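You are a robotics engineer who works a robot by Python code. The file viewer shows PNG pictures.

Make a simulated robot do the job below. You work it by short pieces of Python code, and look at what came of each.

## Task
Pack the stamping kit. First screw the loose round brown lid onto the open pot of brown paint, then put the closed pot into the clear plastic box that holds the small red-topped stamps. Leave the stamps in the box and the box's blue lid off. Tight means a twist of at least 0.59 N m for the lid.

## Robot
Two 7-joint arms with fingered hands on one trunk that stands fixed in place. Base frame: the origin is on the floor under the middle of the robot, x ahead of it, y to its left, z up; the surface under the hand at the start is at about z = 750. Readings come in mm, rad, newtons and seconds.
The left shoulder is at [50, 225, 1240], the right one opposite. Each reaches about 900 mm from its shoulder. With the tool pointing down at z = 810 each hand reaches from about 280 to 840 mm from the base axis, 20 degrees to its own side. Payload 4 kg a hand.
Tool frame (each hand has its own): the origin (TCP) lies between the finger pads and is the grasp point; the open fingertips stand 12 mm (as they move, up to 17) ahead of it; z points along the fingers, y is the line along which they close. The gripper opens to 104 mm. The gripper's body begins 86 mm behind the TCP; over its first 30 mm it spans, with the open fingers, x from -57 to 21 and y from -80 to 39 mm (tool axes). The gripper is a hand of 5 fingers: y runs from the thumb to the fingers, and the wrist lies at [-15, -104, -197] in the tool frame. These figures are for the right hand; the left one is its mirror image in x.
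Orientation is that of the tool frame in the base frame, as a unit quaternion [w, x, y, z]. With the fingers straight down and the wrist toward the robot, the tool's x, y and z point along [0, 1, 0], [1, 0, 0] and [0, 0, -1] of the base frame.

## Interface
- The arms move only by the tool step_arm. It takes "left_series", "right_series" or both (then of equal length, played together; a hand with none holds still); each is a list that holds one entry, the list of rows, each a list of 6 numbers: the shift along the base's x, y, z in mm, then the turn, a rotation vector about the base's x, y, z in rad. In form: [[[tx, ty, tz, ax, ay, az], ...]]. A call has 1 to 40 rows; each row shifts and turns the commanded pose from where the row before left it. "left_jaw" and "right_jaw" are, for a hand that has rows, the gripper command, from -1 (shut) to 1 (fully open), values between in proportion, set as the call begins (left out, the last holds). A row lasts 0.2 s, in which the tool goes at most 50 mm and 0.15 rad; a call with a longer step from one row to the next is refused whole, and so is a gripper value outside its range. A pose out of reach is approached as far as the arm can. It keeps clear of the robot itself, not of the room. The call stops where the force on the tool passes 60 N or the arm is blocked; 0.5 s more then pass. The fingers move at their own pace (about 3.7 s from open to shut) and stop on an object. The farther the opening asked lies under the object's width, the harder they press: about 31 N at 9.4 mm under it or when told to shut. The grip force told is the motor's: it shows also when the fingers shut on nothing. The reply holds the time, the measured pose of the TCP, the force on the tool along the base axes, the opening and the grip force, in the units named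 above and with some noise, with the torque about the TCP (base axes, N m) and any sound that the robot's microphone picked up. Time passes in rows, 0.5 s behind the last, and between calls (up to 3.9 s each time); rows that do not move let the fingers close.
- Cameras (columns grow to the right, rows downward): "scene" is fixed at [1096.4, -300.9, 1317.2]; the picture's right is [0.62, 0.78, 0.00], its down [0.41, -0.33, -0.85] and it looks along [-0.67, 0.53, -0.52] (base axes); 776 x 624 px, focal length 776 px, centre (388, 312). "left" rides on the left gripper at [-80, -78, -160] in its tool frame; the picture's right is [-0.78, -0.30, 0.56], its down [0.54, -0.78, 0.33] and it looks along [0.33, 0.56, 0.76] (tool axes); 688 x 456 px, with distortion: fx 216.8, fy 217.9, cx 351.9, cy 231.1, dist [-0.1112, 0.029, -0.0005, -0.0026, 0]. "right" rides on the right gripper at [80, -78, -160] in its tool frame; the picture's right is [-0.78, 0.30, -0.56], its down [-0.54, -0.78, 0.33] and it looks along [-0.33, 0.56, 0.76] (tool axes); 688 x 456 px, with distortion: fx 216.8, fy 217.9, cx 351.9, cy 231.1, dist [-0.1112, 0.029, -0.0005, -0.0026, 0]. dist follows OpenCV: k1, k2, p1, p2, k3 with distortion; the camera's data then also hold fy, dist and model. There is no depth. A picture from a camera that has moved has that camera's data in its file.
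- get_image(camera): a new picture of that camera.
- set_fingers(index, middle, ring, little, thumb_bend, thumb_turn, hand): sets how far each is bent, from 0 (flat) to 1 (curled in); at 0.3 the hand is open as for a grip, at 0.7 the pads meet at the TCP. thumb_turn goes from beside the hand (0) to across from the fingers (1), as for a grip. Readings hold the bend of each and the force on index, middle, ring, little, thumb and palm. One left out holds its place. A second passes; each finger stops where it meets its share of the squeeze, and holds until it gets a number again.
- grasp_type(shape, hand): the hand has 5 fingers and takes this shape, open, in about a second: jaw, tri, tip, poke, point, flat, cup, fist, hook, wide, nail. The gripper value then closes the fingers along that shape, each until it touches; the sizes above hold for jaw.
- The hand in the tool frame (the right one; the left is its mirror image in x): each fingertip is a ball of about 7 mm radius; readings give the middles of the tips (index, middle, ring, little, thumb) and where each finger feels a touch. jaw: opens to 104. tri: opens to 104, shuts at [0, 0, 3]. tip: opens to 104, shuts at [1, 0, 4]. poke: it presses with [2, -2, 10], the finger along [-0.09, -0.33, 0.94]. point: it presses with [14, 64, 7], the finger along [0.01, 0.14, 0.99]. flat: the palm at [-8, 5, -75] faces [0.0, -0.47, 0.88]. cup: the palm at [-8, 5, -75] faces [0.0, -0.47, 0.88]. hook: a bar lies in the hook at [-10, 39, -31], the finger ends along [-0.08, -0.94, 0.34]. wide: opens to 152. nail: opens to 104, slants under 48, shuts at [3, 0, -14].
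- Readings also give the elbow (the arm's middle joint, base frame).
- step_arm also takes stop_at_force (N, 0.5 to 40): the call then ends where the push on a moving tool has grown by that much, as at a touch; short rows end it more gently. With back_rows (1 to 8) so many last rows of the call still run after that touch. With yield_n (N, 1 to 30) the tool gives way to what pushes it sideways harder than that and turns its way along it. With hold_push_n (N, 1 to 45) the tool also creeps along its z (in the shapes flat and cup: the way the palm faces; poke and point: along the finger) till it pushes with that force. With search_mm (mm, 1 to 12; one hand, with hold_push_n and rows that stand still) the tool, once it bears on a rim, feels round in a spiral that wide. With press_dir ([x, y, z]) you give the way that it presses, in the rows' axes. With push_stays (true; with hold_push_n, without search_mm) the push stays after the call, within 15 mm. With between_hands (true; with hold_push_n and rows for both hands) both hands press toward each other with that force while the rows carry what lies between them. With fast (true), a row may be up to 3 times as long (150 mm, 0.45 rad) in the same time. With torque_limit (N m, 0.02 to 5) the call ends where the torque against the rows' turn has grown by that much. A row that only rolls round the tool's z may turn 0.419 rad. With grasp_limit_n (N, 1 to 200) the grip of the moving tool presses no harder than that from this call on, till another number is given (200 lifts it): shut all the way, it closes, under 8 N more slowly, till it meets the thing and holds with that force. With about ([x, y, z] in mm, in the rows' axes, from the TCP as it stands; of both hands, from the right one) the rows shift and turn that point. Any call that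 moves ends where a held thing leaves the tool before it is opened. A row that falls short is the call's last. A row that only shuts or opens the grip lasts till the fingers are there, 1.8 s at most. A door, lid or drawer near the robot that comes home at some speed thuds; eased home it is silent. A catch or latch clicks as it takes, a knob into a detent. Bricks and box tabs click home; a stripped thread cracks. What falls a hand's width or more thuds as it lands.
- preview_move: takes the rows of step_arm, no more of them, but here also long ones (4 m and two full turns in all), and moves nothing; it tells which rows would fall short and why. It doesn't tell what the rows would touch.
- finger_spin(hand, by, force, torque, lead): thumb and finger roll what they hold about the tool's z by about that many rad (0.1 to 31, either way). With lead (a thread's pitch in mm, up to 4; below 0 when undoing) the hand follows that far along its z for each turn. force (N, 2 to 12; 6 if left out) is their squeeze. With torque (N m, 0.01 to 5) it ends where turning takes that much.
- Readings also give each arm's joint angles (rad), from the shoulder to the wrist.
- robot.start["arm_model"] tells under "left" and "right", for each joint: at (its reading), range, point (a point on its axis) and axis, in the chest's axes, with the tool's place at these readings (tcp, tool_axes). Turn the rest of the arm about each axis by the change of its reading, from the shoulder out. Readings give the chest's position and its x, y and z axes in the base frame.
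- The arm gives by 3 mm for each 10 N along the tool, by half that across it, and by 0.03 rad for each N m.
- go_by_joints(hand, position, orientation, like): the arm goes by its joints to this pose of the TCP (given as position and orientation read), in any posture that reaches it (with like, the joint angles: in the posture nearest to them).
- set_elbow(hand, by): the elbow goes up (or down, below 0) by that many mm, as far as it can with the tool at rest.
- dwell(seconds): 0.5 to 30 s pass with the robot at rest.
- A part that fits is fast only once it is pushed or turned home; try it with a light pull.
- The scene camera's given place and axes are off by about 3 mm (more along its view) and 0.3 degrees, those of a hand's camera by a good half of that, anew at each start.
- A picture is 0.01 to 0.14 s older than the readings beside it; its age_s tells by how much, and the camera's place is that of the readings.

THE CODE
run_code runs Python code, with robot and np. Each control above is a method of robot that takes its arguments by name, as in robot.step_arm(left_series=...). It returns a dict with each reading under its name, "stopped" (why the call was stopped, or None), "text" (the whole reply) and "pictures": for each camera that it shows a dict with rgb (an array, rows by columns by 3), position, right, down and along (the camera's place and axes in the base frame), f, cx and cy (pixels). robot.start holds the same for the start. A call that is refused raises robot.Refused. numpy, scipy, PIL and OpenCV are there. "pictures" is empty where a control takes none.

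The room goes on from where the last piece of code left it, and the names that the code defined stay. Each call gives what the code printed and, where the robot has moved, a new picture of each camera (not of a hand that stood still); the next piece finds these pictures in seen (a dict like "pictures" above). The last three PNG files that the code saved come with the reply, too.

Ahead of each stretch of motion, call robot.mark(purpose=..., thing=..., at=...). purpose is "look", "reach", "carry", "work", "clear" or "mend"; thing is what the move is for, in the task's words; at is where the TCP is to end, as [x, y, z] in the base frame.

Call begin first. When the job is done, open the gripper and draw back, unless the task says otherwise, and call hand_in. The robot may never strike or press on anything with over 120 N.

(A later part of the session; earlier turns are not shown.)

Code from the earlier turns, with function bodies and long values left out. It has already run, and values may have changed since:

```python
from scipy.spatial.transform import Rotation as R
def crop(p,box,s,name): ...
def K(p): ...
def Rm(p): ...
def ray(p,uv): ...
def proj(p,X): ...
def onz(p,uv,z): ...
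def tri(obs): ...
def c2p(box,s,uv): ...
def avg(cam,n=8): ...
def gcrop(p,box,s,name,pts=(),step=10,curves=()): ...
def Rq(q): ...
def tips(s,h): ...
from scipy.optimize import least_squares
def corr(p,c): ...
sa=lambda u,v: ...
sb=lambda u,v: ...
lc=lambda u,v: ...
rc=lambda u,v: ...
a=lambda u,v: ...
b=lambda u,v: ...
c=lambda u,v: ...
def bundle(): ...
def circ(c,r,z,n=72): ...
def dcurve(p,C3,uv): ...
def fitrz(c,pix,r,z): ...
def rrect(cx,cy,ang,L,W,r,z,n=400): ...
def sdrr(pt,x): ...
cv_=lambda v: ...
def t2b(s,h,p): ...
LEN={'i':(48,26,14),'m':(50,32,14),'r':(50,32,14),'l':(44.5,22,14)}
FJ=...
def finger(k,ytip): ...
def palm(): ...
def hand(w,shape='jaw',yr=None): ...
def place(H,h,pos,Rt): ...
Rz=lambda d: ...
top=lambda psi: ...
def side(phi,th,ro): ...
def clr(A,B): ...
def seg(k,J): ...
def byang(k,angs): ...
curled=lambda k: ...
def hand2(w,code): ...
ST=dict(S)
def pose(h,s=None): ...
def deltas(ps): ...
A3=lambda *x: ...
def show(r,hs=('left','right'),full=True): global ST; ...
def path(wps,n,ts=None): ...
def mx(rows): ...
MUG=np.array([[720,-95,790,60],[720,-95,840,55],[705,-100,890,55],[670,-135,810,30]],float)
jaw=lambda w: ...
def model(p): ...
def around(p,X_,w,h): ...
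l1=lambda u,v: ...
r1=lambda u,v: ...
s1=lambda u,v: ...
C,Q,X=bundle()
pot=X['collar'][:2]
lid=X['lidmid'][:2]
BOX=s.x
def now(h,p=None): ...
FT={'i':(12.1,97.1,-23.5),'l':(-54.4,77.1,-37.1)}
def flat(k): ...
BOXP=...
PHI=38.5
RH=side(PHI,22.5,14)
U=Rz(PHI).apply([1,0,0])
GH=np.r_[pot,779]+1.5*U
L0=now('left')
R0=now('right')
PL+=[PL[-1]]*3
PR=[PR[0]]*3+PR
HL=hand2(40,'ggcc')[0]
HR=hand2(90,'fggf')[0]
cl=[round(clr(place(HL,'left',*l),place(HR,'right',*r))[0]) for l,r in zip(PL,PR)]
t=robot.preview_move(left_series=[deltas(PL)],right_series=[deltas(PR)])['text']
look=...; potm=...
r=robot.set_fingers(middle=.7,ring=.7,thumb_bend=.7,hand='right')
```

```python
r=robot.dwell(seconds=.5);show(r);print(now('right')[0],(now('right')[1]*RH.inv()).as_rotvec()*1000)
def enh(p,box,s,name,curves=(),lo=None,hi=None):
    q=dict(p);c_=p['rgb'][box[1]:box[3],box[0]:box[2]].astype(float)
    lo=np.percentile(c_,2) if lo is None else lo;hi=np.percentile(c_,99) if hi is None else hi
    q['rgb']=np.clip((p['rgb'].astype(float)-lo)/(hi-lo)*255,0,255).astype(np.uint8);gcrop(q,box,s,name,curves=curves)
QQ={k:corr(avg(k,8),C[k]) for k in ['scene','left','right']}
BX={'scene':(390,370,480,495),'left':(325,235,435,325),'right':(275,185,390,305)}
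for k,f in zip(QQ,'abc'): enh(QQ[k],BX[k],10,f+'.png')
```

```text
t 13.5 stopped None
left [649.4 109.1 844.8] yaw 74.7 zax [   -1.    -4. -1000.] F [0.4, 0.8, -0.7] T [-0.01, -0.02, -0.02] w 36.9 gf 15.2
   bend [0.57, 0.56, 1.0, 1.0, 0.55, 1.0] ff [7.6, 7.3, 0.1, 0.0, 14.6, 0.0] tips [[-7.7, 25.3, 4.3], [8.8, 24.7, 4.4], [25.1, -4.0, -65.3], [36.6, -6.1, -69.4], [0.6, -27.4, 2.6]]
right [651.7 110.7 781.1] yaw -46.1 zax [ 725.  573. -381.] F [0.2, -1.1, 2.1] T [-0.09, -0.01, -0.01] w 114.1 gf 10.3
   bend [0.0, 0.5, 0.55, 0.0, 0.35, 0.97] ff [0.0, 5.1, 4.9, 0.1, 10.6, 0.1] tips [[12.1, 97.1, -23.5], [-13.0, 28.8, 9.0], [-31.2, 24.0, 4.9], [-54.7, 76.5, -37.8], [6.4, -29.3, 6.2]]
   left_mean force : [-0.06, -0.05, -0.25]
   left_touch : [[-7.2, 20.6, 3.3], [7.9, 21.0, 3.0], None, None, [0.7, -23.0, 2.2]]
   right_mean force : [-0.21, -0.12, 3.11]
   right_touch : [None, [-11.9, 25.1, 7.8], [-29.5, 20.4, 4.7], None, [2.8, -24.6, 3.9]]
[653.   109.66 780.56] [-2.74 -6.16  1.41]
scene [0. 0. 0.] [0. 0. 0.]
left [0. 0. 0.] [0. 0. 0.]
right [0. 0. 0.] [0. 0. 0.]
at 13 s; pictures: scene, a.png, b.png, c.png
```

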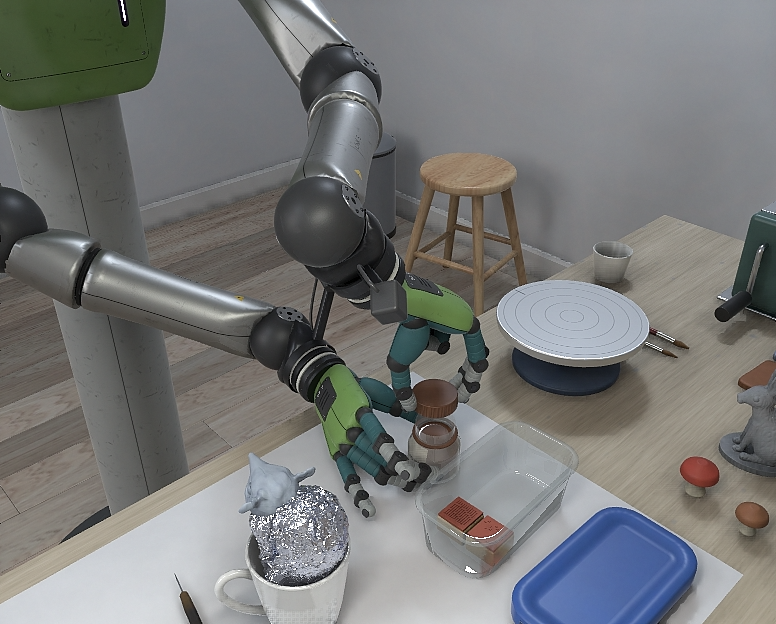

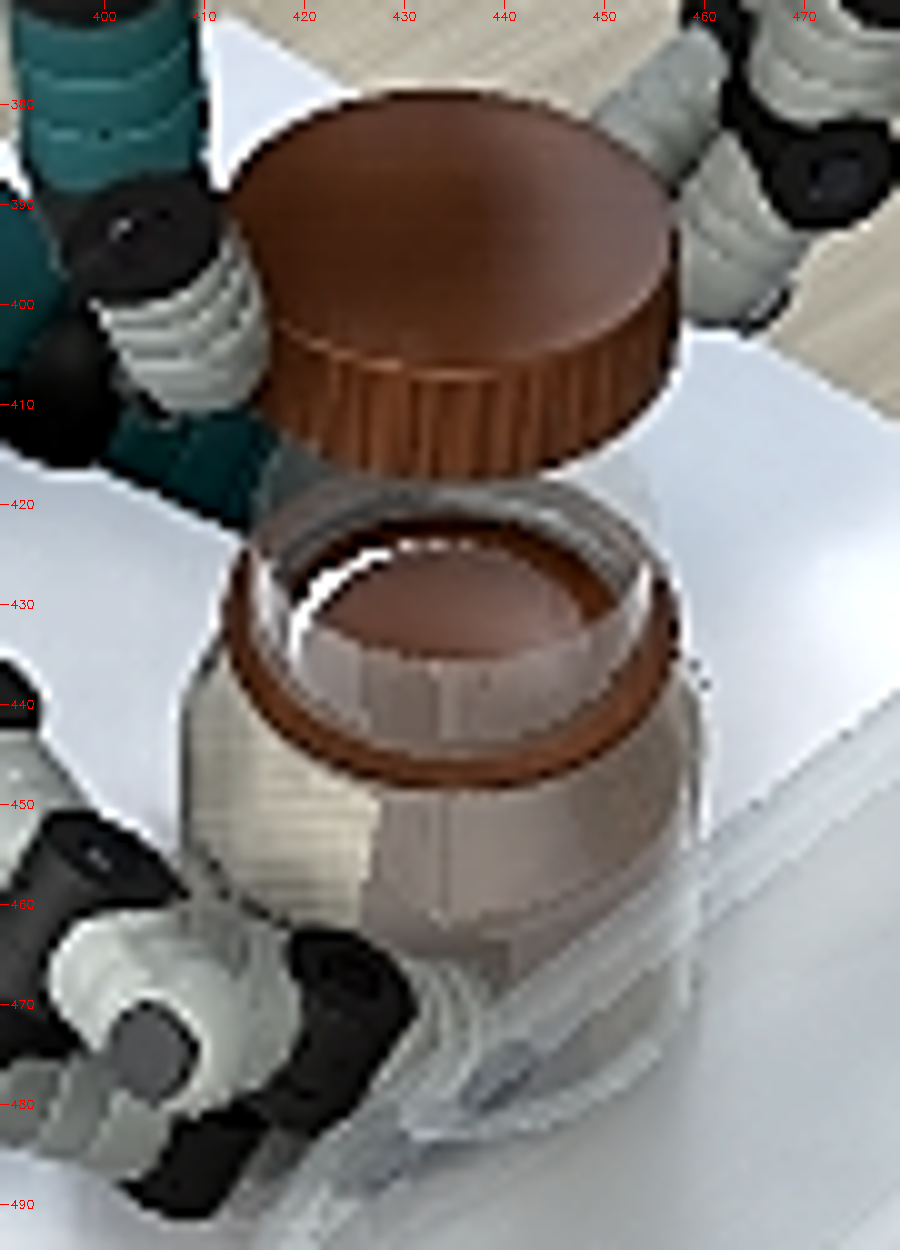

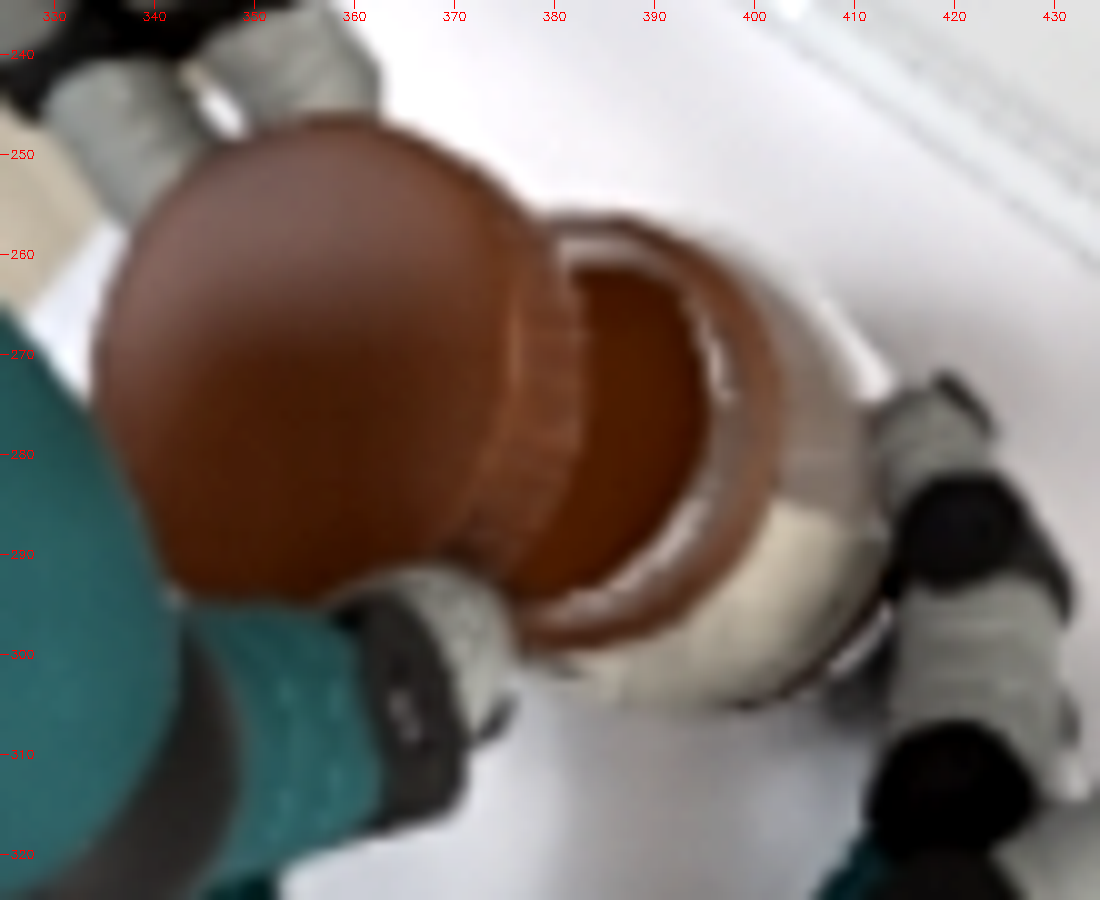

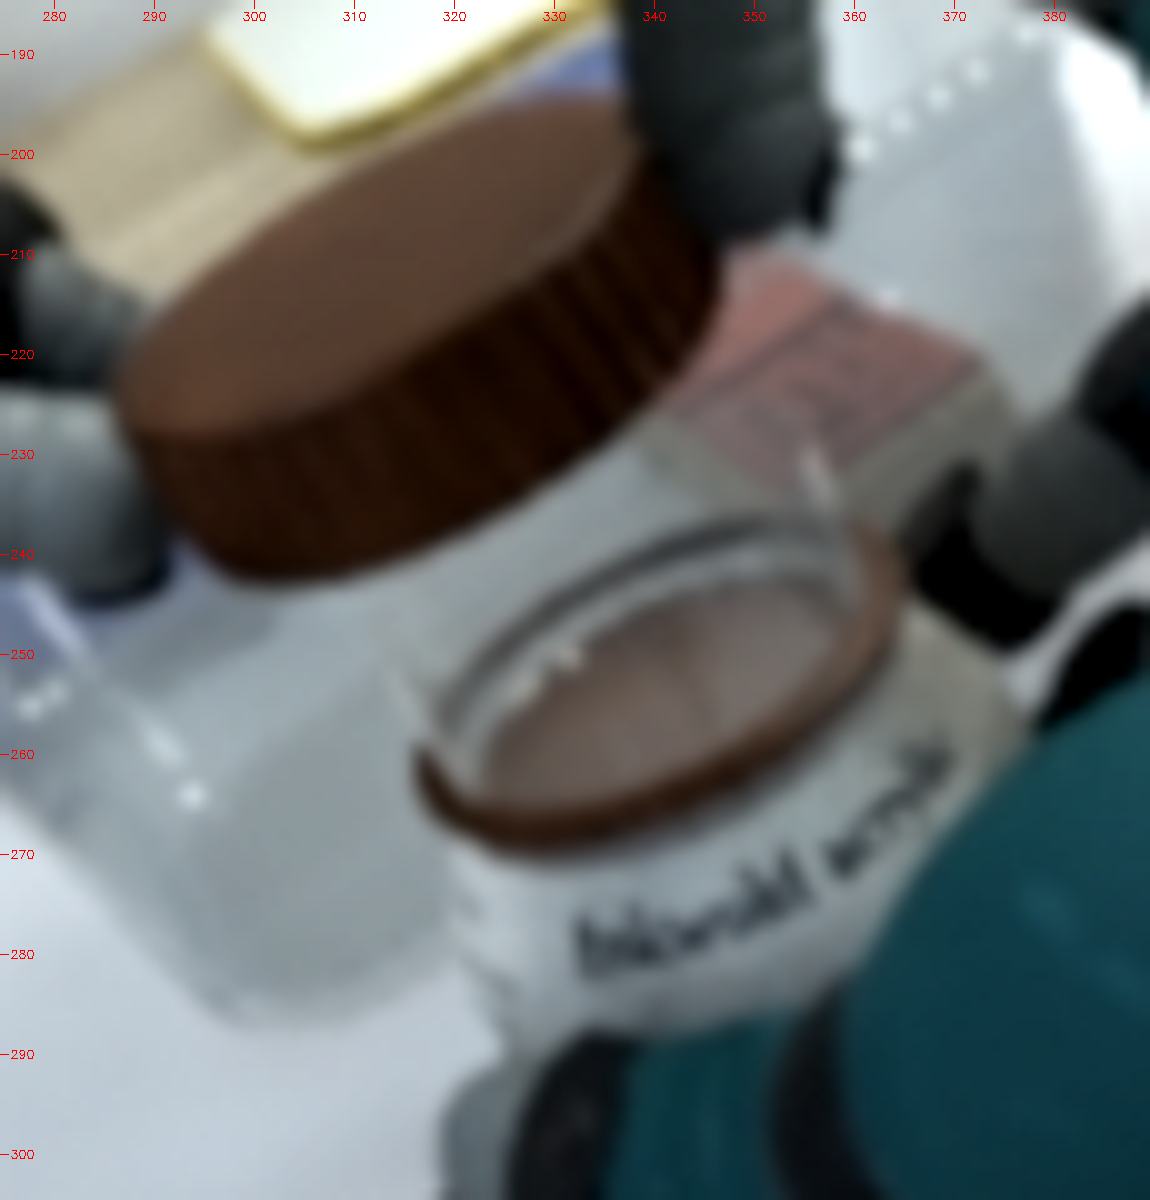

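```python
def ring3(c,tx,ty,r_,h,n=720):
    Rr=R.from_rotvec([-ty,tx,0]);t=np.linspace(0,2*np.pi,n,endpoint=False)
    return np.array(c)+Rr.apply(np.c_[r_*np.cos(t),r_*np.sin(t),np.full(n,h)])
def sdist(p,c,tx,ty,r_,h,uvs):
    w=proj(p,ring3(c,tx,ty,r_,h,180));o=[]
    e=np.roll(w,-1,0)-w
    for u in uvs:
        t=np.clip(((u-w)*e).sum(1)/(e*e).sum(1),0,1);d=u-w-t[:,None]*e;i=np.argmin((d*d).sum(1))
        o.append(np.linalg.norm(d[i])*np.sign(e[i,0]*d[i,1]-e[i,1]*d[i,0]))
    return o
def fitrings(obs,x0,s=10):
    f=lambda x:np.concatenate([sdist(QQ[k],x[:3],x[3],x[4],r_,h,[np.array(c2p(BX[k],s,q)) for q in pts]) for k,r_,h,pts in obs])
    so=least_squares(f,x0,x_scale=[1,1,1,.02,.02],loss='soft_l1');print(so.x[:3],np.degrees(so.x[3:]),'rms',so.fun.std().round(2));return so.x
OP=[('scene',22.7,0,[(224,620),(250,712),(330,768),(450,790),(570,770),(650,712),(681,620)]),
('scene',19.8,15.8,[(310,622),(380,652),(460,661),(540,650),(610,615),(657,530),(254,520)]),
('scene',27,-47.4,[(450,1138),(560,1128),(650,1070)]),
('left',22.7,0,[(590,212),(680,238),(750,305),(784,410),(765,520),(700,605),(620,645),(550,652)]),
('right',22.7,0,[(414,770),(450,838),(550,870),(680,835),(800,760),(880,670),(905,580),(800,512),(680,538),(550,605),(460,690)])]
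xp=fitrings(OP,np.r_[pot,799.4,0,0])
OL=[('scene',22.5,0,[(240,185),(320,118),(450,89),(580,117),(660,180),(660,280),(580,345),(450,370),(330,348)]),
('scene',22.9,-13.3,[(320,448),(450,480),(580,455),(660,395)]),
('left',22.6,0,[(92,370),(125,250),(210,150),(340,113),(430,135),(515,330),(470,480)]),
('left',22.9,-13.3,[(585,380),(555,500),(565,260)]),
('right',22.6,0,[(113,385),(190,290),(330,178),(470,108),(570,95),(200,437),(350,385),(520,280),(610,190)]),
('right',22.9,-13.3,[(280,588),(420,560),(560,480),(680,375),(722,280)])]
xl=fitrings(OL,np.r_[pot,846,0,0]);pl,Rl=now('left');print('lid in tool',Rl.inv().apply(xl[:3]-pl),pl,Rl.apply([0,0,-1])*57.3)
def mod(p): return [proj(p,ring3(xp[:3],xp[3],xp[4],r_,h,48)) for r_,h in [(22.7,0),(19.8,15.8),(27,-47.4)]]+[proj(p,ring3(xl[:3],xl[3],xl[4],22.8,h,48)) for h in (0,-13.3)]
for k,f in zip(QQ,'abc'): enh(QQ[k],BX[k],8,f+'.png',curves=mod(QQ[k]))
```

```text
[653.96 106.99 800.75] [ 3.28 -4.59] rms 0.55
[649.5  109.08 847.23] [0.1  0.91] rms 0.43
lid in tool [-0.13  1.01 -3.23] [649.11 108.13 844.  ] [ 0.05  0.25 57.3 ]
at 13 s; pictures: a.png, b.png, c.png
```

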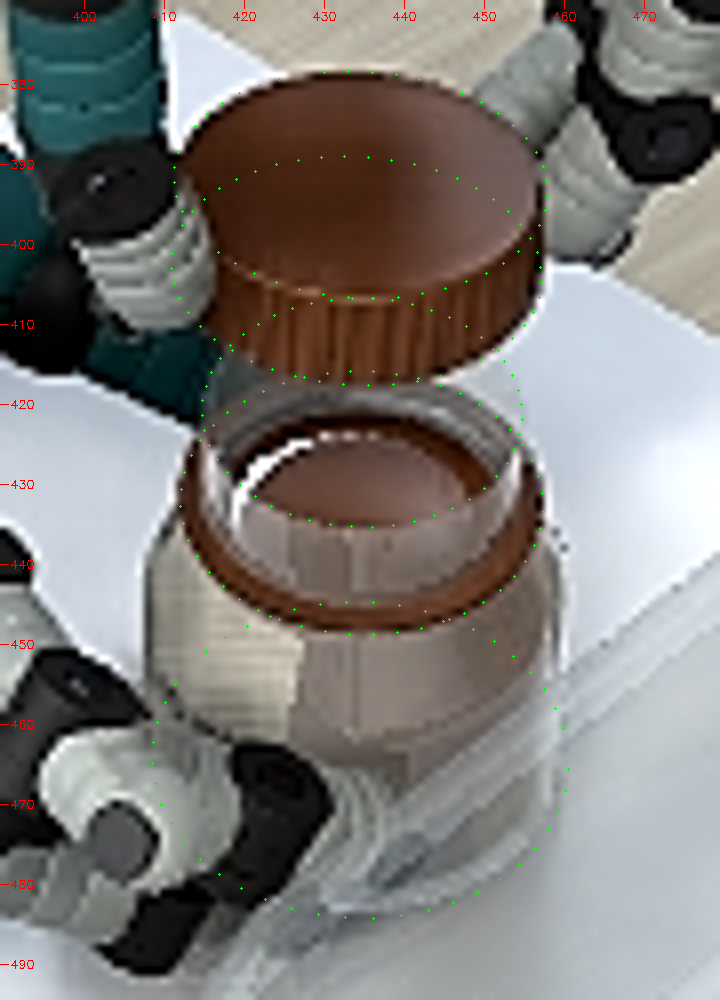

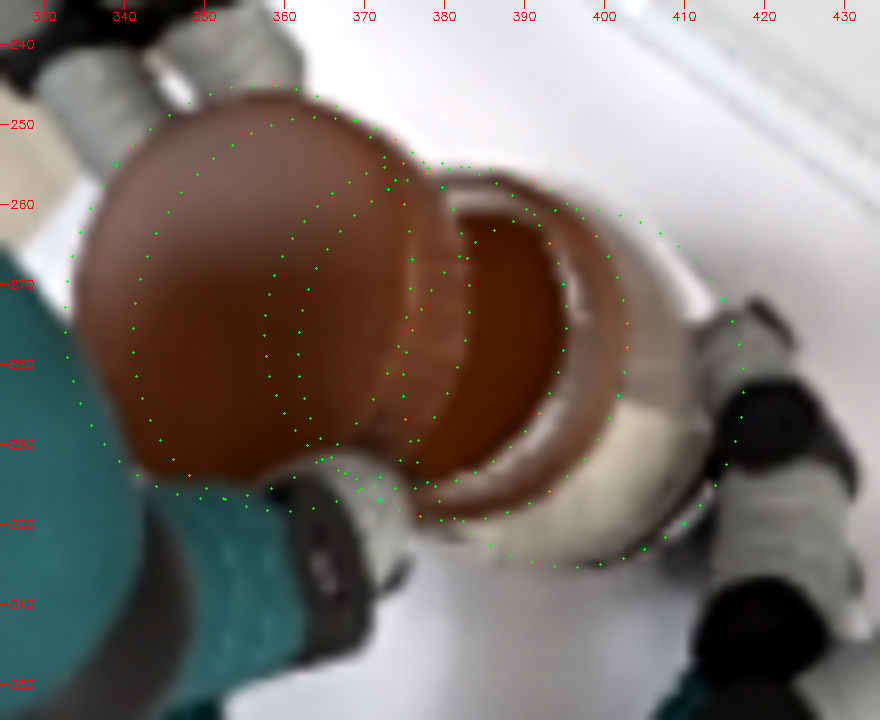

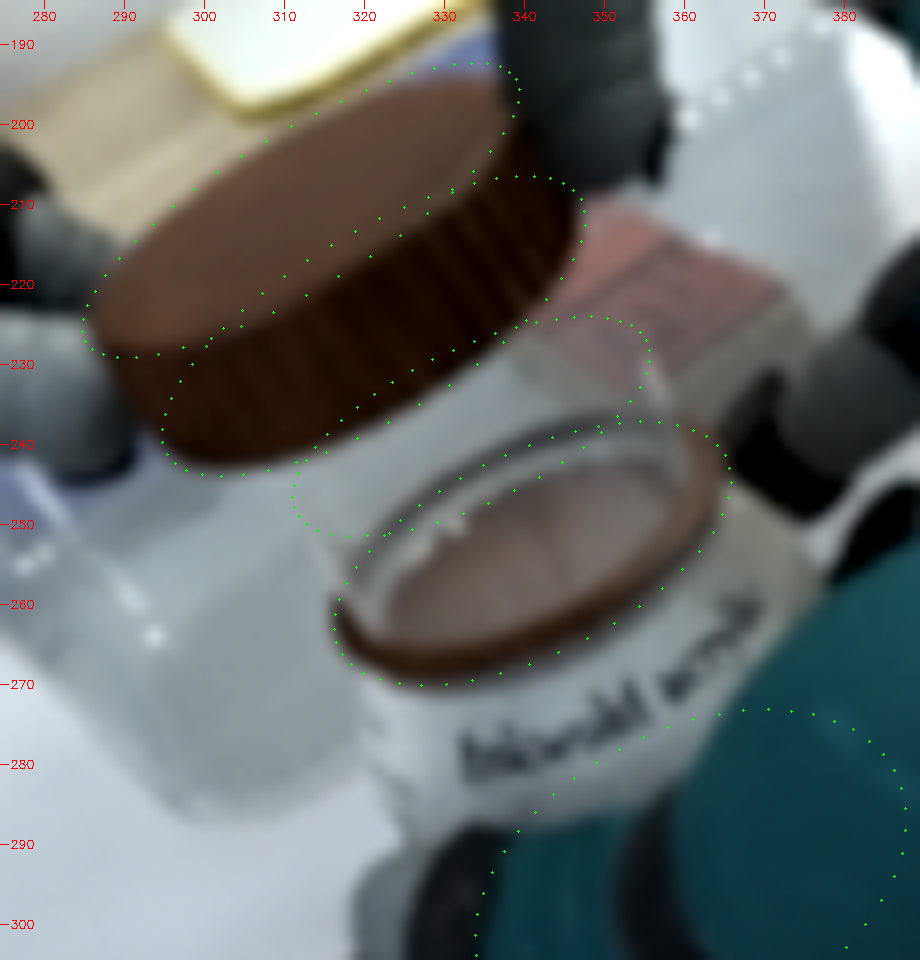

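```python
pr,Rr_=now('right');piv=A3(666.5,89.9,750.6);rv=A3(xp[4],-xp[3],0)*1.08
end=piv+R.from_rotvec(rv).apply(pr-piv);print(end)
rows=deltas(path([(pr,Rr_),(end,R.from_rotvec(rv)*Rr_)],3))
t=robot.preview_move(right_series=[rows])['text'];print(t)
if t.startswith('every'):
    robot.mark(purpose='mend',thing='pot of brown paint: stand it flat in the grip',at=[float(x) for x in end])
    r=robot.step_arm(right_series=[rows],grasp_limit_n=200);show(r)
    QQ={k:corr(avg(k,6),C[k]) for k in ['scene','left','right']}
    for k,f in zip(QQ,'abc'): enh(QQ[k],BX[k],10,f+'.png',curves=potm(QQ[k]))
```

```text
[651.23 112.13 777.85]
right hand would fall short: row 2 (row 2: joint 7 at its end (1 is at the shoulder); short by 2.0 mm and 0.052 rad; no clear posture reaches the last pose from here; it does with the tool turned by [0.017, 0.122, 0.227] rad about the base axes)
right fingertips at the last pose, as now bent (base frame): [[696.0, 41.0, 828.0], [674.0, 92.0, 772.0], [666.0, 84.0, 756.0], [668.0, 15.0, 769.0], [636.0, 140.0, 770.0]]
at 13 s; pictures: scene
```

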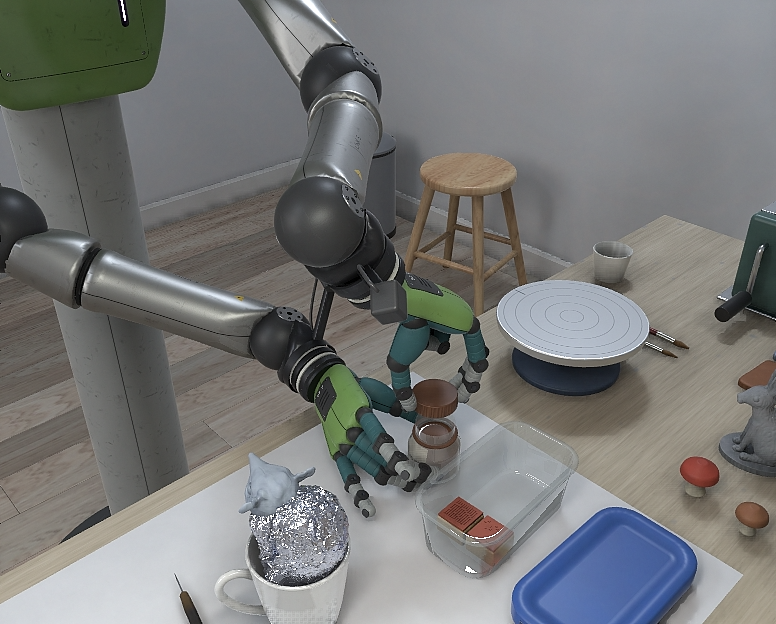

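```python
print(ST['right_joint angles'])
robot.mark(purpose='mend',thing='pot of brown paint: firm the grip',at=[float(x) for x in GH])
r=robot.set_fingers(middle=.75,thumb_bend=.75,hand='right');show(r)
QQ={k:corr(avg(k,6),C[k]) for k in ['scene','left','right']}
for k,f in zip(QQ,'abc'): enh(QQ[k],BX[k],10,f+'.png',curves=mod(QQ[k]))
print(r['text'])
```

```text
[0.485, -0.157, -0.944, 0.815, -1.346, -0.766, 3.007]
t 14.7 stopped None
left [649.5 109.  844.8] yaw 74.7 zax [   -1.    -4. -1000.] F [-0.1, 0.2, 1.5] T [-0.03, 0.0, 0.03] w 36.9 gf 15.1
   bend [0.57, 0.56, 1.0, 1.0, 0.55, 1.0] ff [7.8, 7.4, 0.1, 0.1, 14.7, 0.0] tips [[-7.7, 25.3, 4.3], [8.8, 24.7, 4.4], [25.1, -4.0, -65.3], [36.6, -6.1, -69.4], [0.6, -27.4, 2.6]]
right [651.5 109.9 780.9] yaw -46.0 zax [ 724.  573. -384.] F [0.0, -0.8, 3.9] T [-0.13, -0.01, 0.02] w 119.5 gf 6.5
   bend [0.0, 0.56, 0.6, 0.0, 0.54, 0.96] ff [0.0, 3.4, 3.9, 0.0, 6.4, 0.0] tips [[12.1, 97.1, -23.5], [-10.5, 23.3, 6.2], [-30.1, 18.3, 3.0], [-54.7, 76.5, -37.8], [6.1, -35.7, 1.9]]
   left_mean force : [0.06, -0.13, -0.12]
   left_touch : [[-7.0, 19.4, 4.4], [8.0, 21.0, 3.5], None, None, [1.3, -22.9, 1.6]]
   right_mean force : [0.45, -0.66, 2.91]
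   right_touch : [None, [-10.1, 17.8, 4.6], [-28.5, 14.6, 4.9], None, [2.6, -30.9, -0.3]]
scene [0. 0. 0.] [0. 0. 0.]
left [0. 0. 0.] [0. 0. 0.]
right [0. 0. 0.] [0. 0. 0.]
t: 14.7
left_position: [649.5, 109.0, 844.8]
left_orientation: [0.0, 0.133, 0.991, -0.002]
left_contact_force: [-0.1, 0.2, 1.5]
left_mean force: [0.06, -0.13, -0.12]
left_wrist_torque: [-0.03, 0.0, 0.03]
left_width: 36.9
left_gripper_force: 15.1
left_shape: tri
left_bend: [0.57, 0.56, 1.0, 1.0, 0.55, 1.0]
left_finger forces: [7.8, 7.4, 0.1, 0.1, 14.7, 0.0]
left_fingertips: [[-7.7, 25.3, 4.3], [8.8, 24.7, 4.4], [25.1, -4.0, -65.3], [36.6, -6.1, -69.4], [0.6, -27.4, 2.6]]
left_touch: [[-7.0, 19.4, 4.4], [8.0, 21.0, 3.5], -, -, [1.3, -22.9, 1.6]]
left_joint angles: [0.997, 0.033, -1.031, 0.909, 0.225, -1.827, 1.943]
left_elbow: [349.6, 220.7, 1058.5]
right_position: [651.5, 109.9, 780.9]
right_orientation: [-0.116, 0.746, 0.369, 0.543]
right_contact_force: [0.0, -0.8, 3.9]
right_mean force: [0.45, -0.66, 2.91]
right_wrist_torque: [-0.13, -0.01, 0.02]
right_width: 119.5
right_gripper_force: 6.5
right_shape: fingers
right_bend: [0.0, 0.56, 0.6, 0.0, 0.54, 0.96]
right_finger forces: [0.0, 3.4, 3.9, 0.0, 6.4, 0.0]
right_fingertips: [[12.1, 97.1, -23.5], [-10.5, 23.3, 6.2], [-30.1, 18.3, 3.0], [-54.7, 76.5, -37.8], [6.1, -35.7, 1.9]]
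right_touch: [-, [-10.1, 17.8, 4.6], [-28.5, 14.6, 4.9], -, [2.6, -30.9, -0.3]]
right_joint angles: [0.485, -0.155, -0.942, 0.815, -1.346, -0.766, 3.004]
right_elbow: [219.6, -158.3, 943.6]
chest position: [-0.1, -0.1, 1239.9]
chest axes: [[1.0, -0.0001, 0.0001], [0.0001, 1.0, 0.0001], [-0.0001, -0.0001, 1.0]]
at 15 s; pictures: scene, right, a.png, b.png, c.png
```

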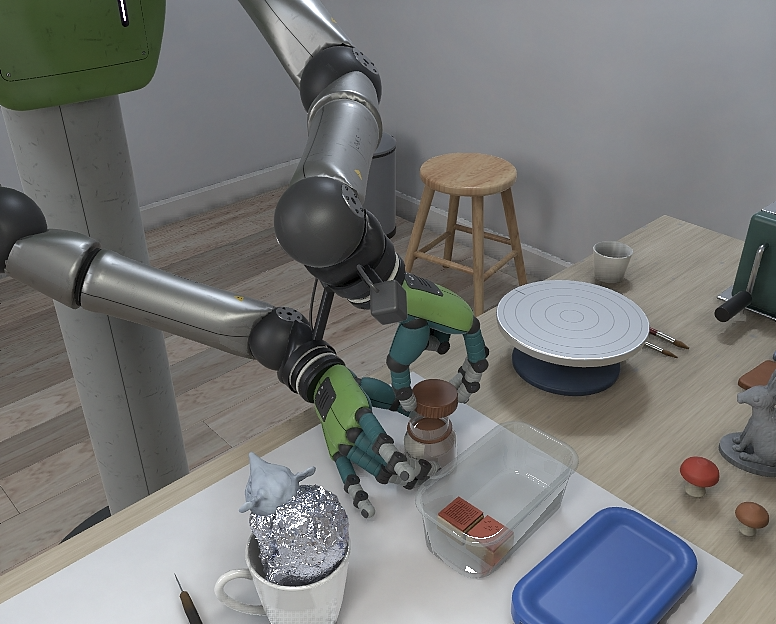

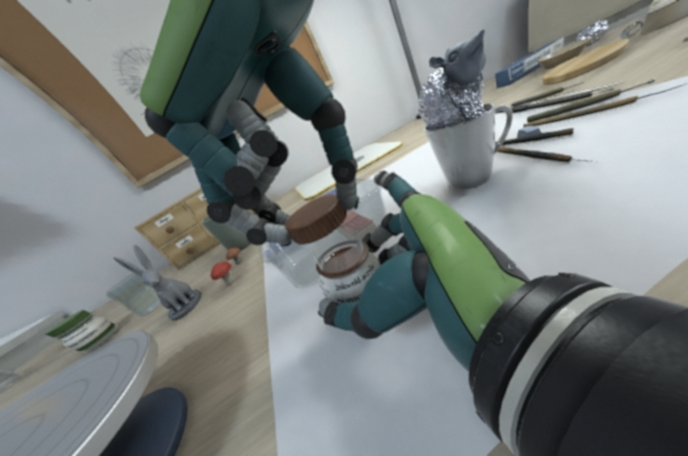

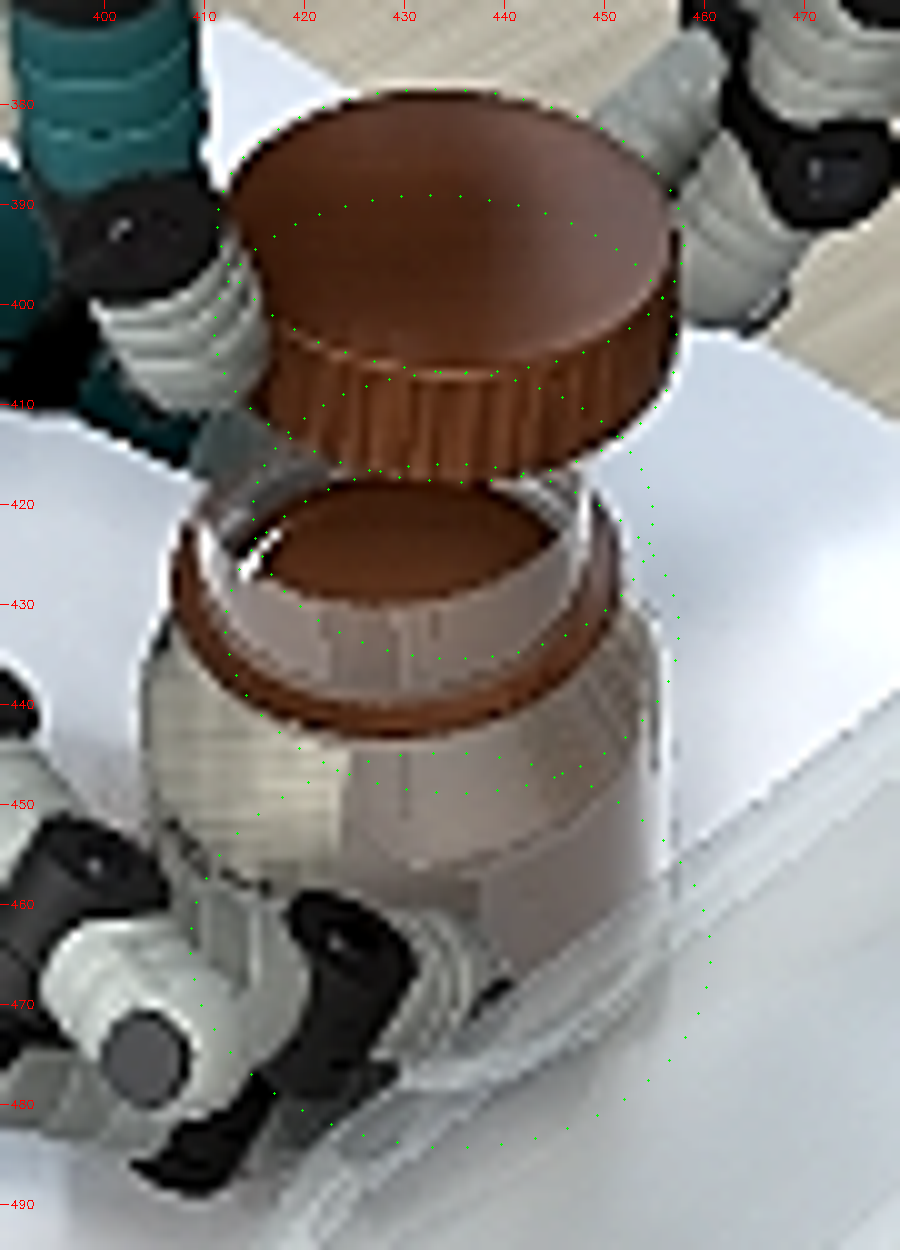

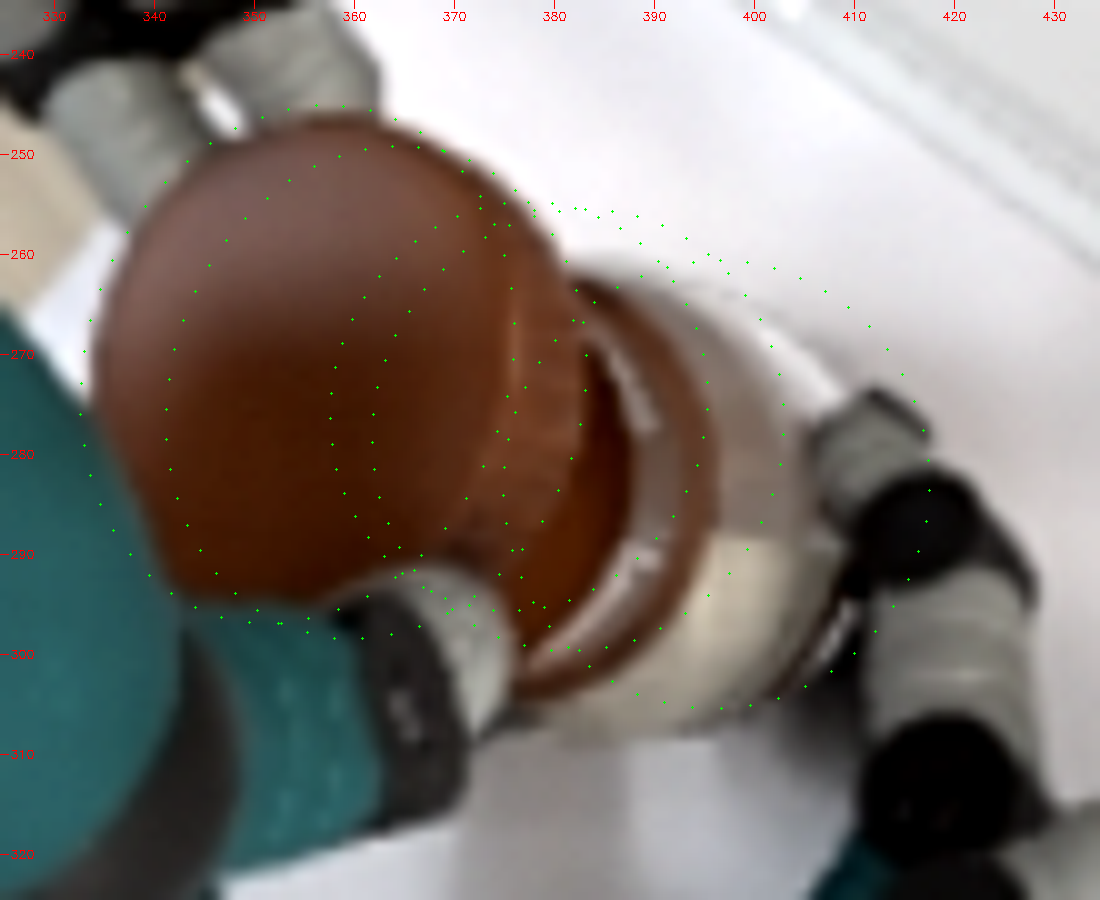

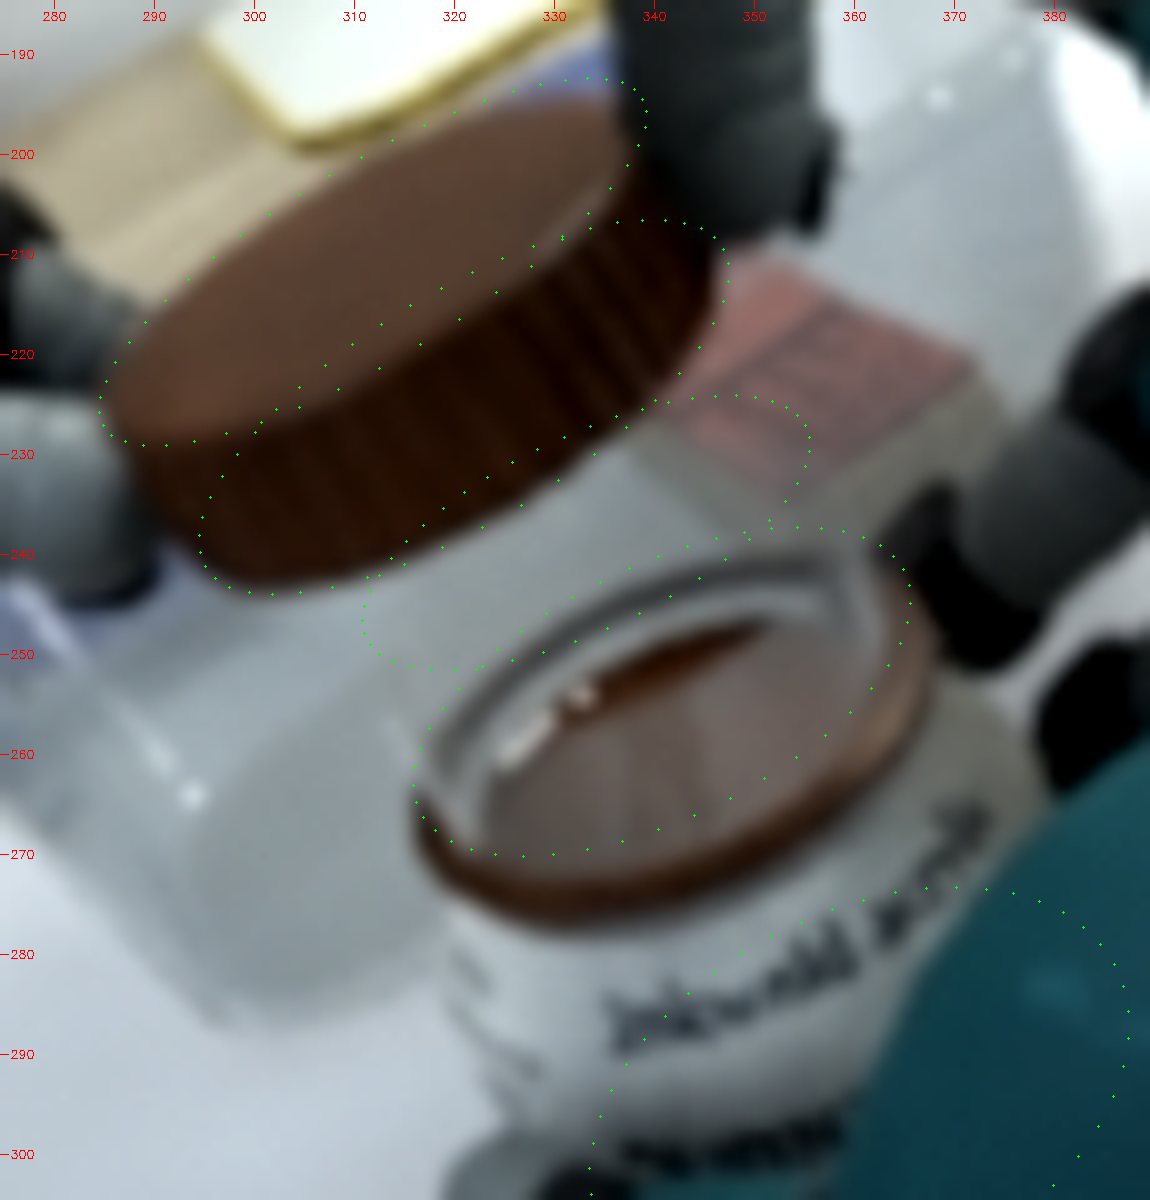

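```python
OP=[('scene',22.7,0,[(170,570),(198,655),(280,718),(390,738),(500,718),(590,650),(622,570)]),
('scene',19.8,15.8,[(240,565),(300,593),(380,603),(460,593),(540,555),(590,480)]),
('left',22.7,0,[(600,287),(680,355),(720,470),(695,580),(620,668),(540,699)]),
('right',22.7,0,[(412,820),(450,895),(560,937),(700,910),(830,825),(915,730),(936,640),(830,553),(700,563),(560,628),(460,715)])]
xp=fitrings(OP,xp)
pl,Rl=now('left');tot=lambda x:Rl.inv().apply(x-pl)*[-1,1,1]
sc=lambda u,v:(QQ['scene'],c2p((359,351),7,(u,v)))
for n,o in {'tMP':[sc(277,90),(QQ['right'],(328,111))],'tIP':[sc(315,300),(QQ['right'],(345,170))],'iPIP':[sc(835,105),(QQ['left'],(331,213))],'iDIP':[sc(787,250),(QQ['left'],(348,230))]}.items():
    x,e=tri(o);print(n,tot(x),e)
gcrop(QQ['right'],(130,60,400,290),5,'a.png',step=20)
gcrop(QQ['scene'],(300,300,520,530),5,'b.png',step=20)
gcrop(QQ['left'],(270,190,500,420),5,'c.png',step=20)
```

```text
[645.68 107.6  801.  ] [-1.08 -5.8 ] rms 0.55
tMP [  7.53 -40.66 -55.02] [array([ 0.8, -0.7]), array([1.5, 0.2])]
tIP [  5.3  -33.87 -16.59] [array([ 0.7, -0.4]), array([1.1, 0. ])]
iPIP [ 15.4   39.08 -35.57] [array([ 0.5, -0.9]), array([0.9, 0.8])]
iDIP [12.14 34.87 -9.2 ] [array([ 0.3, -0.4]), array([0.3, 0.4])]
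at 15 s; pictures: a.png, b.png, c.png
```

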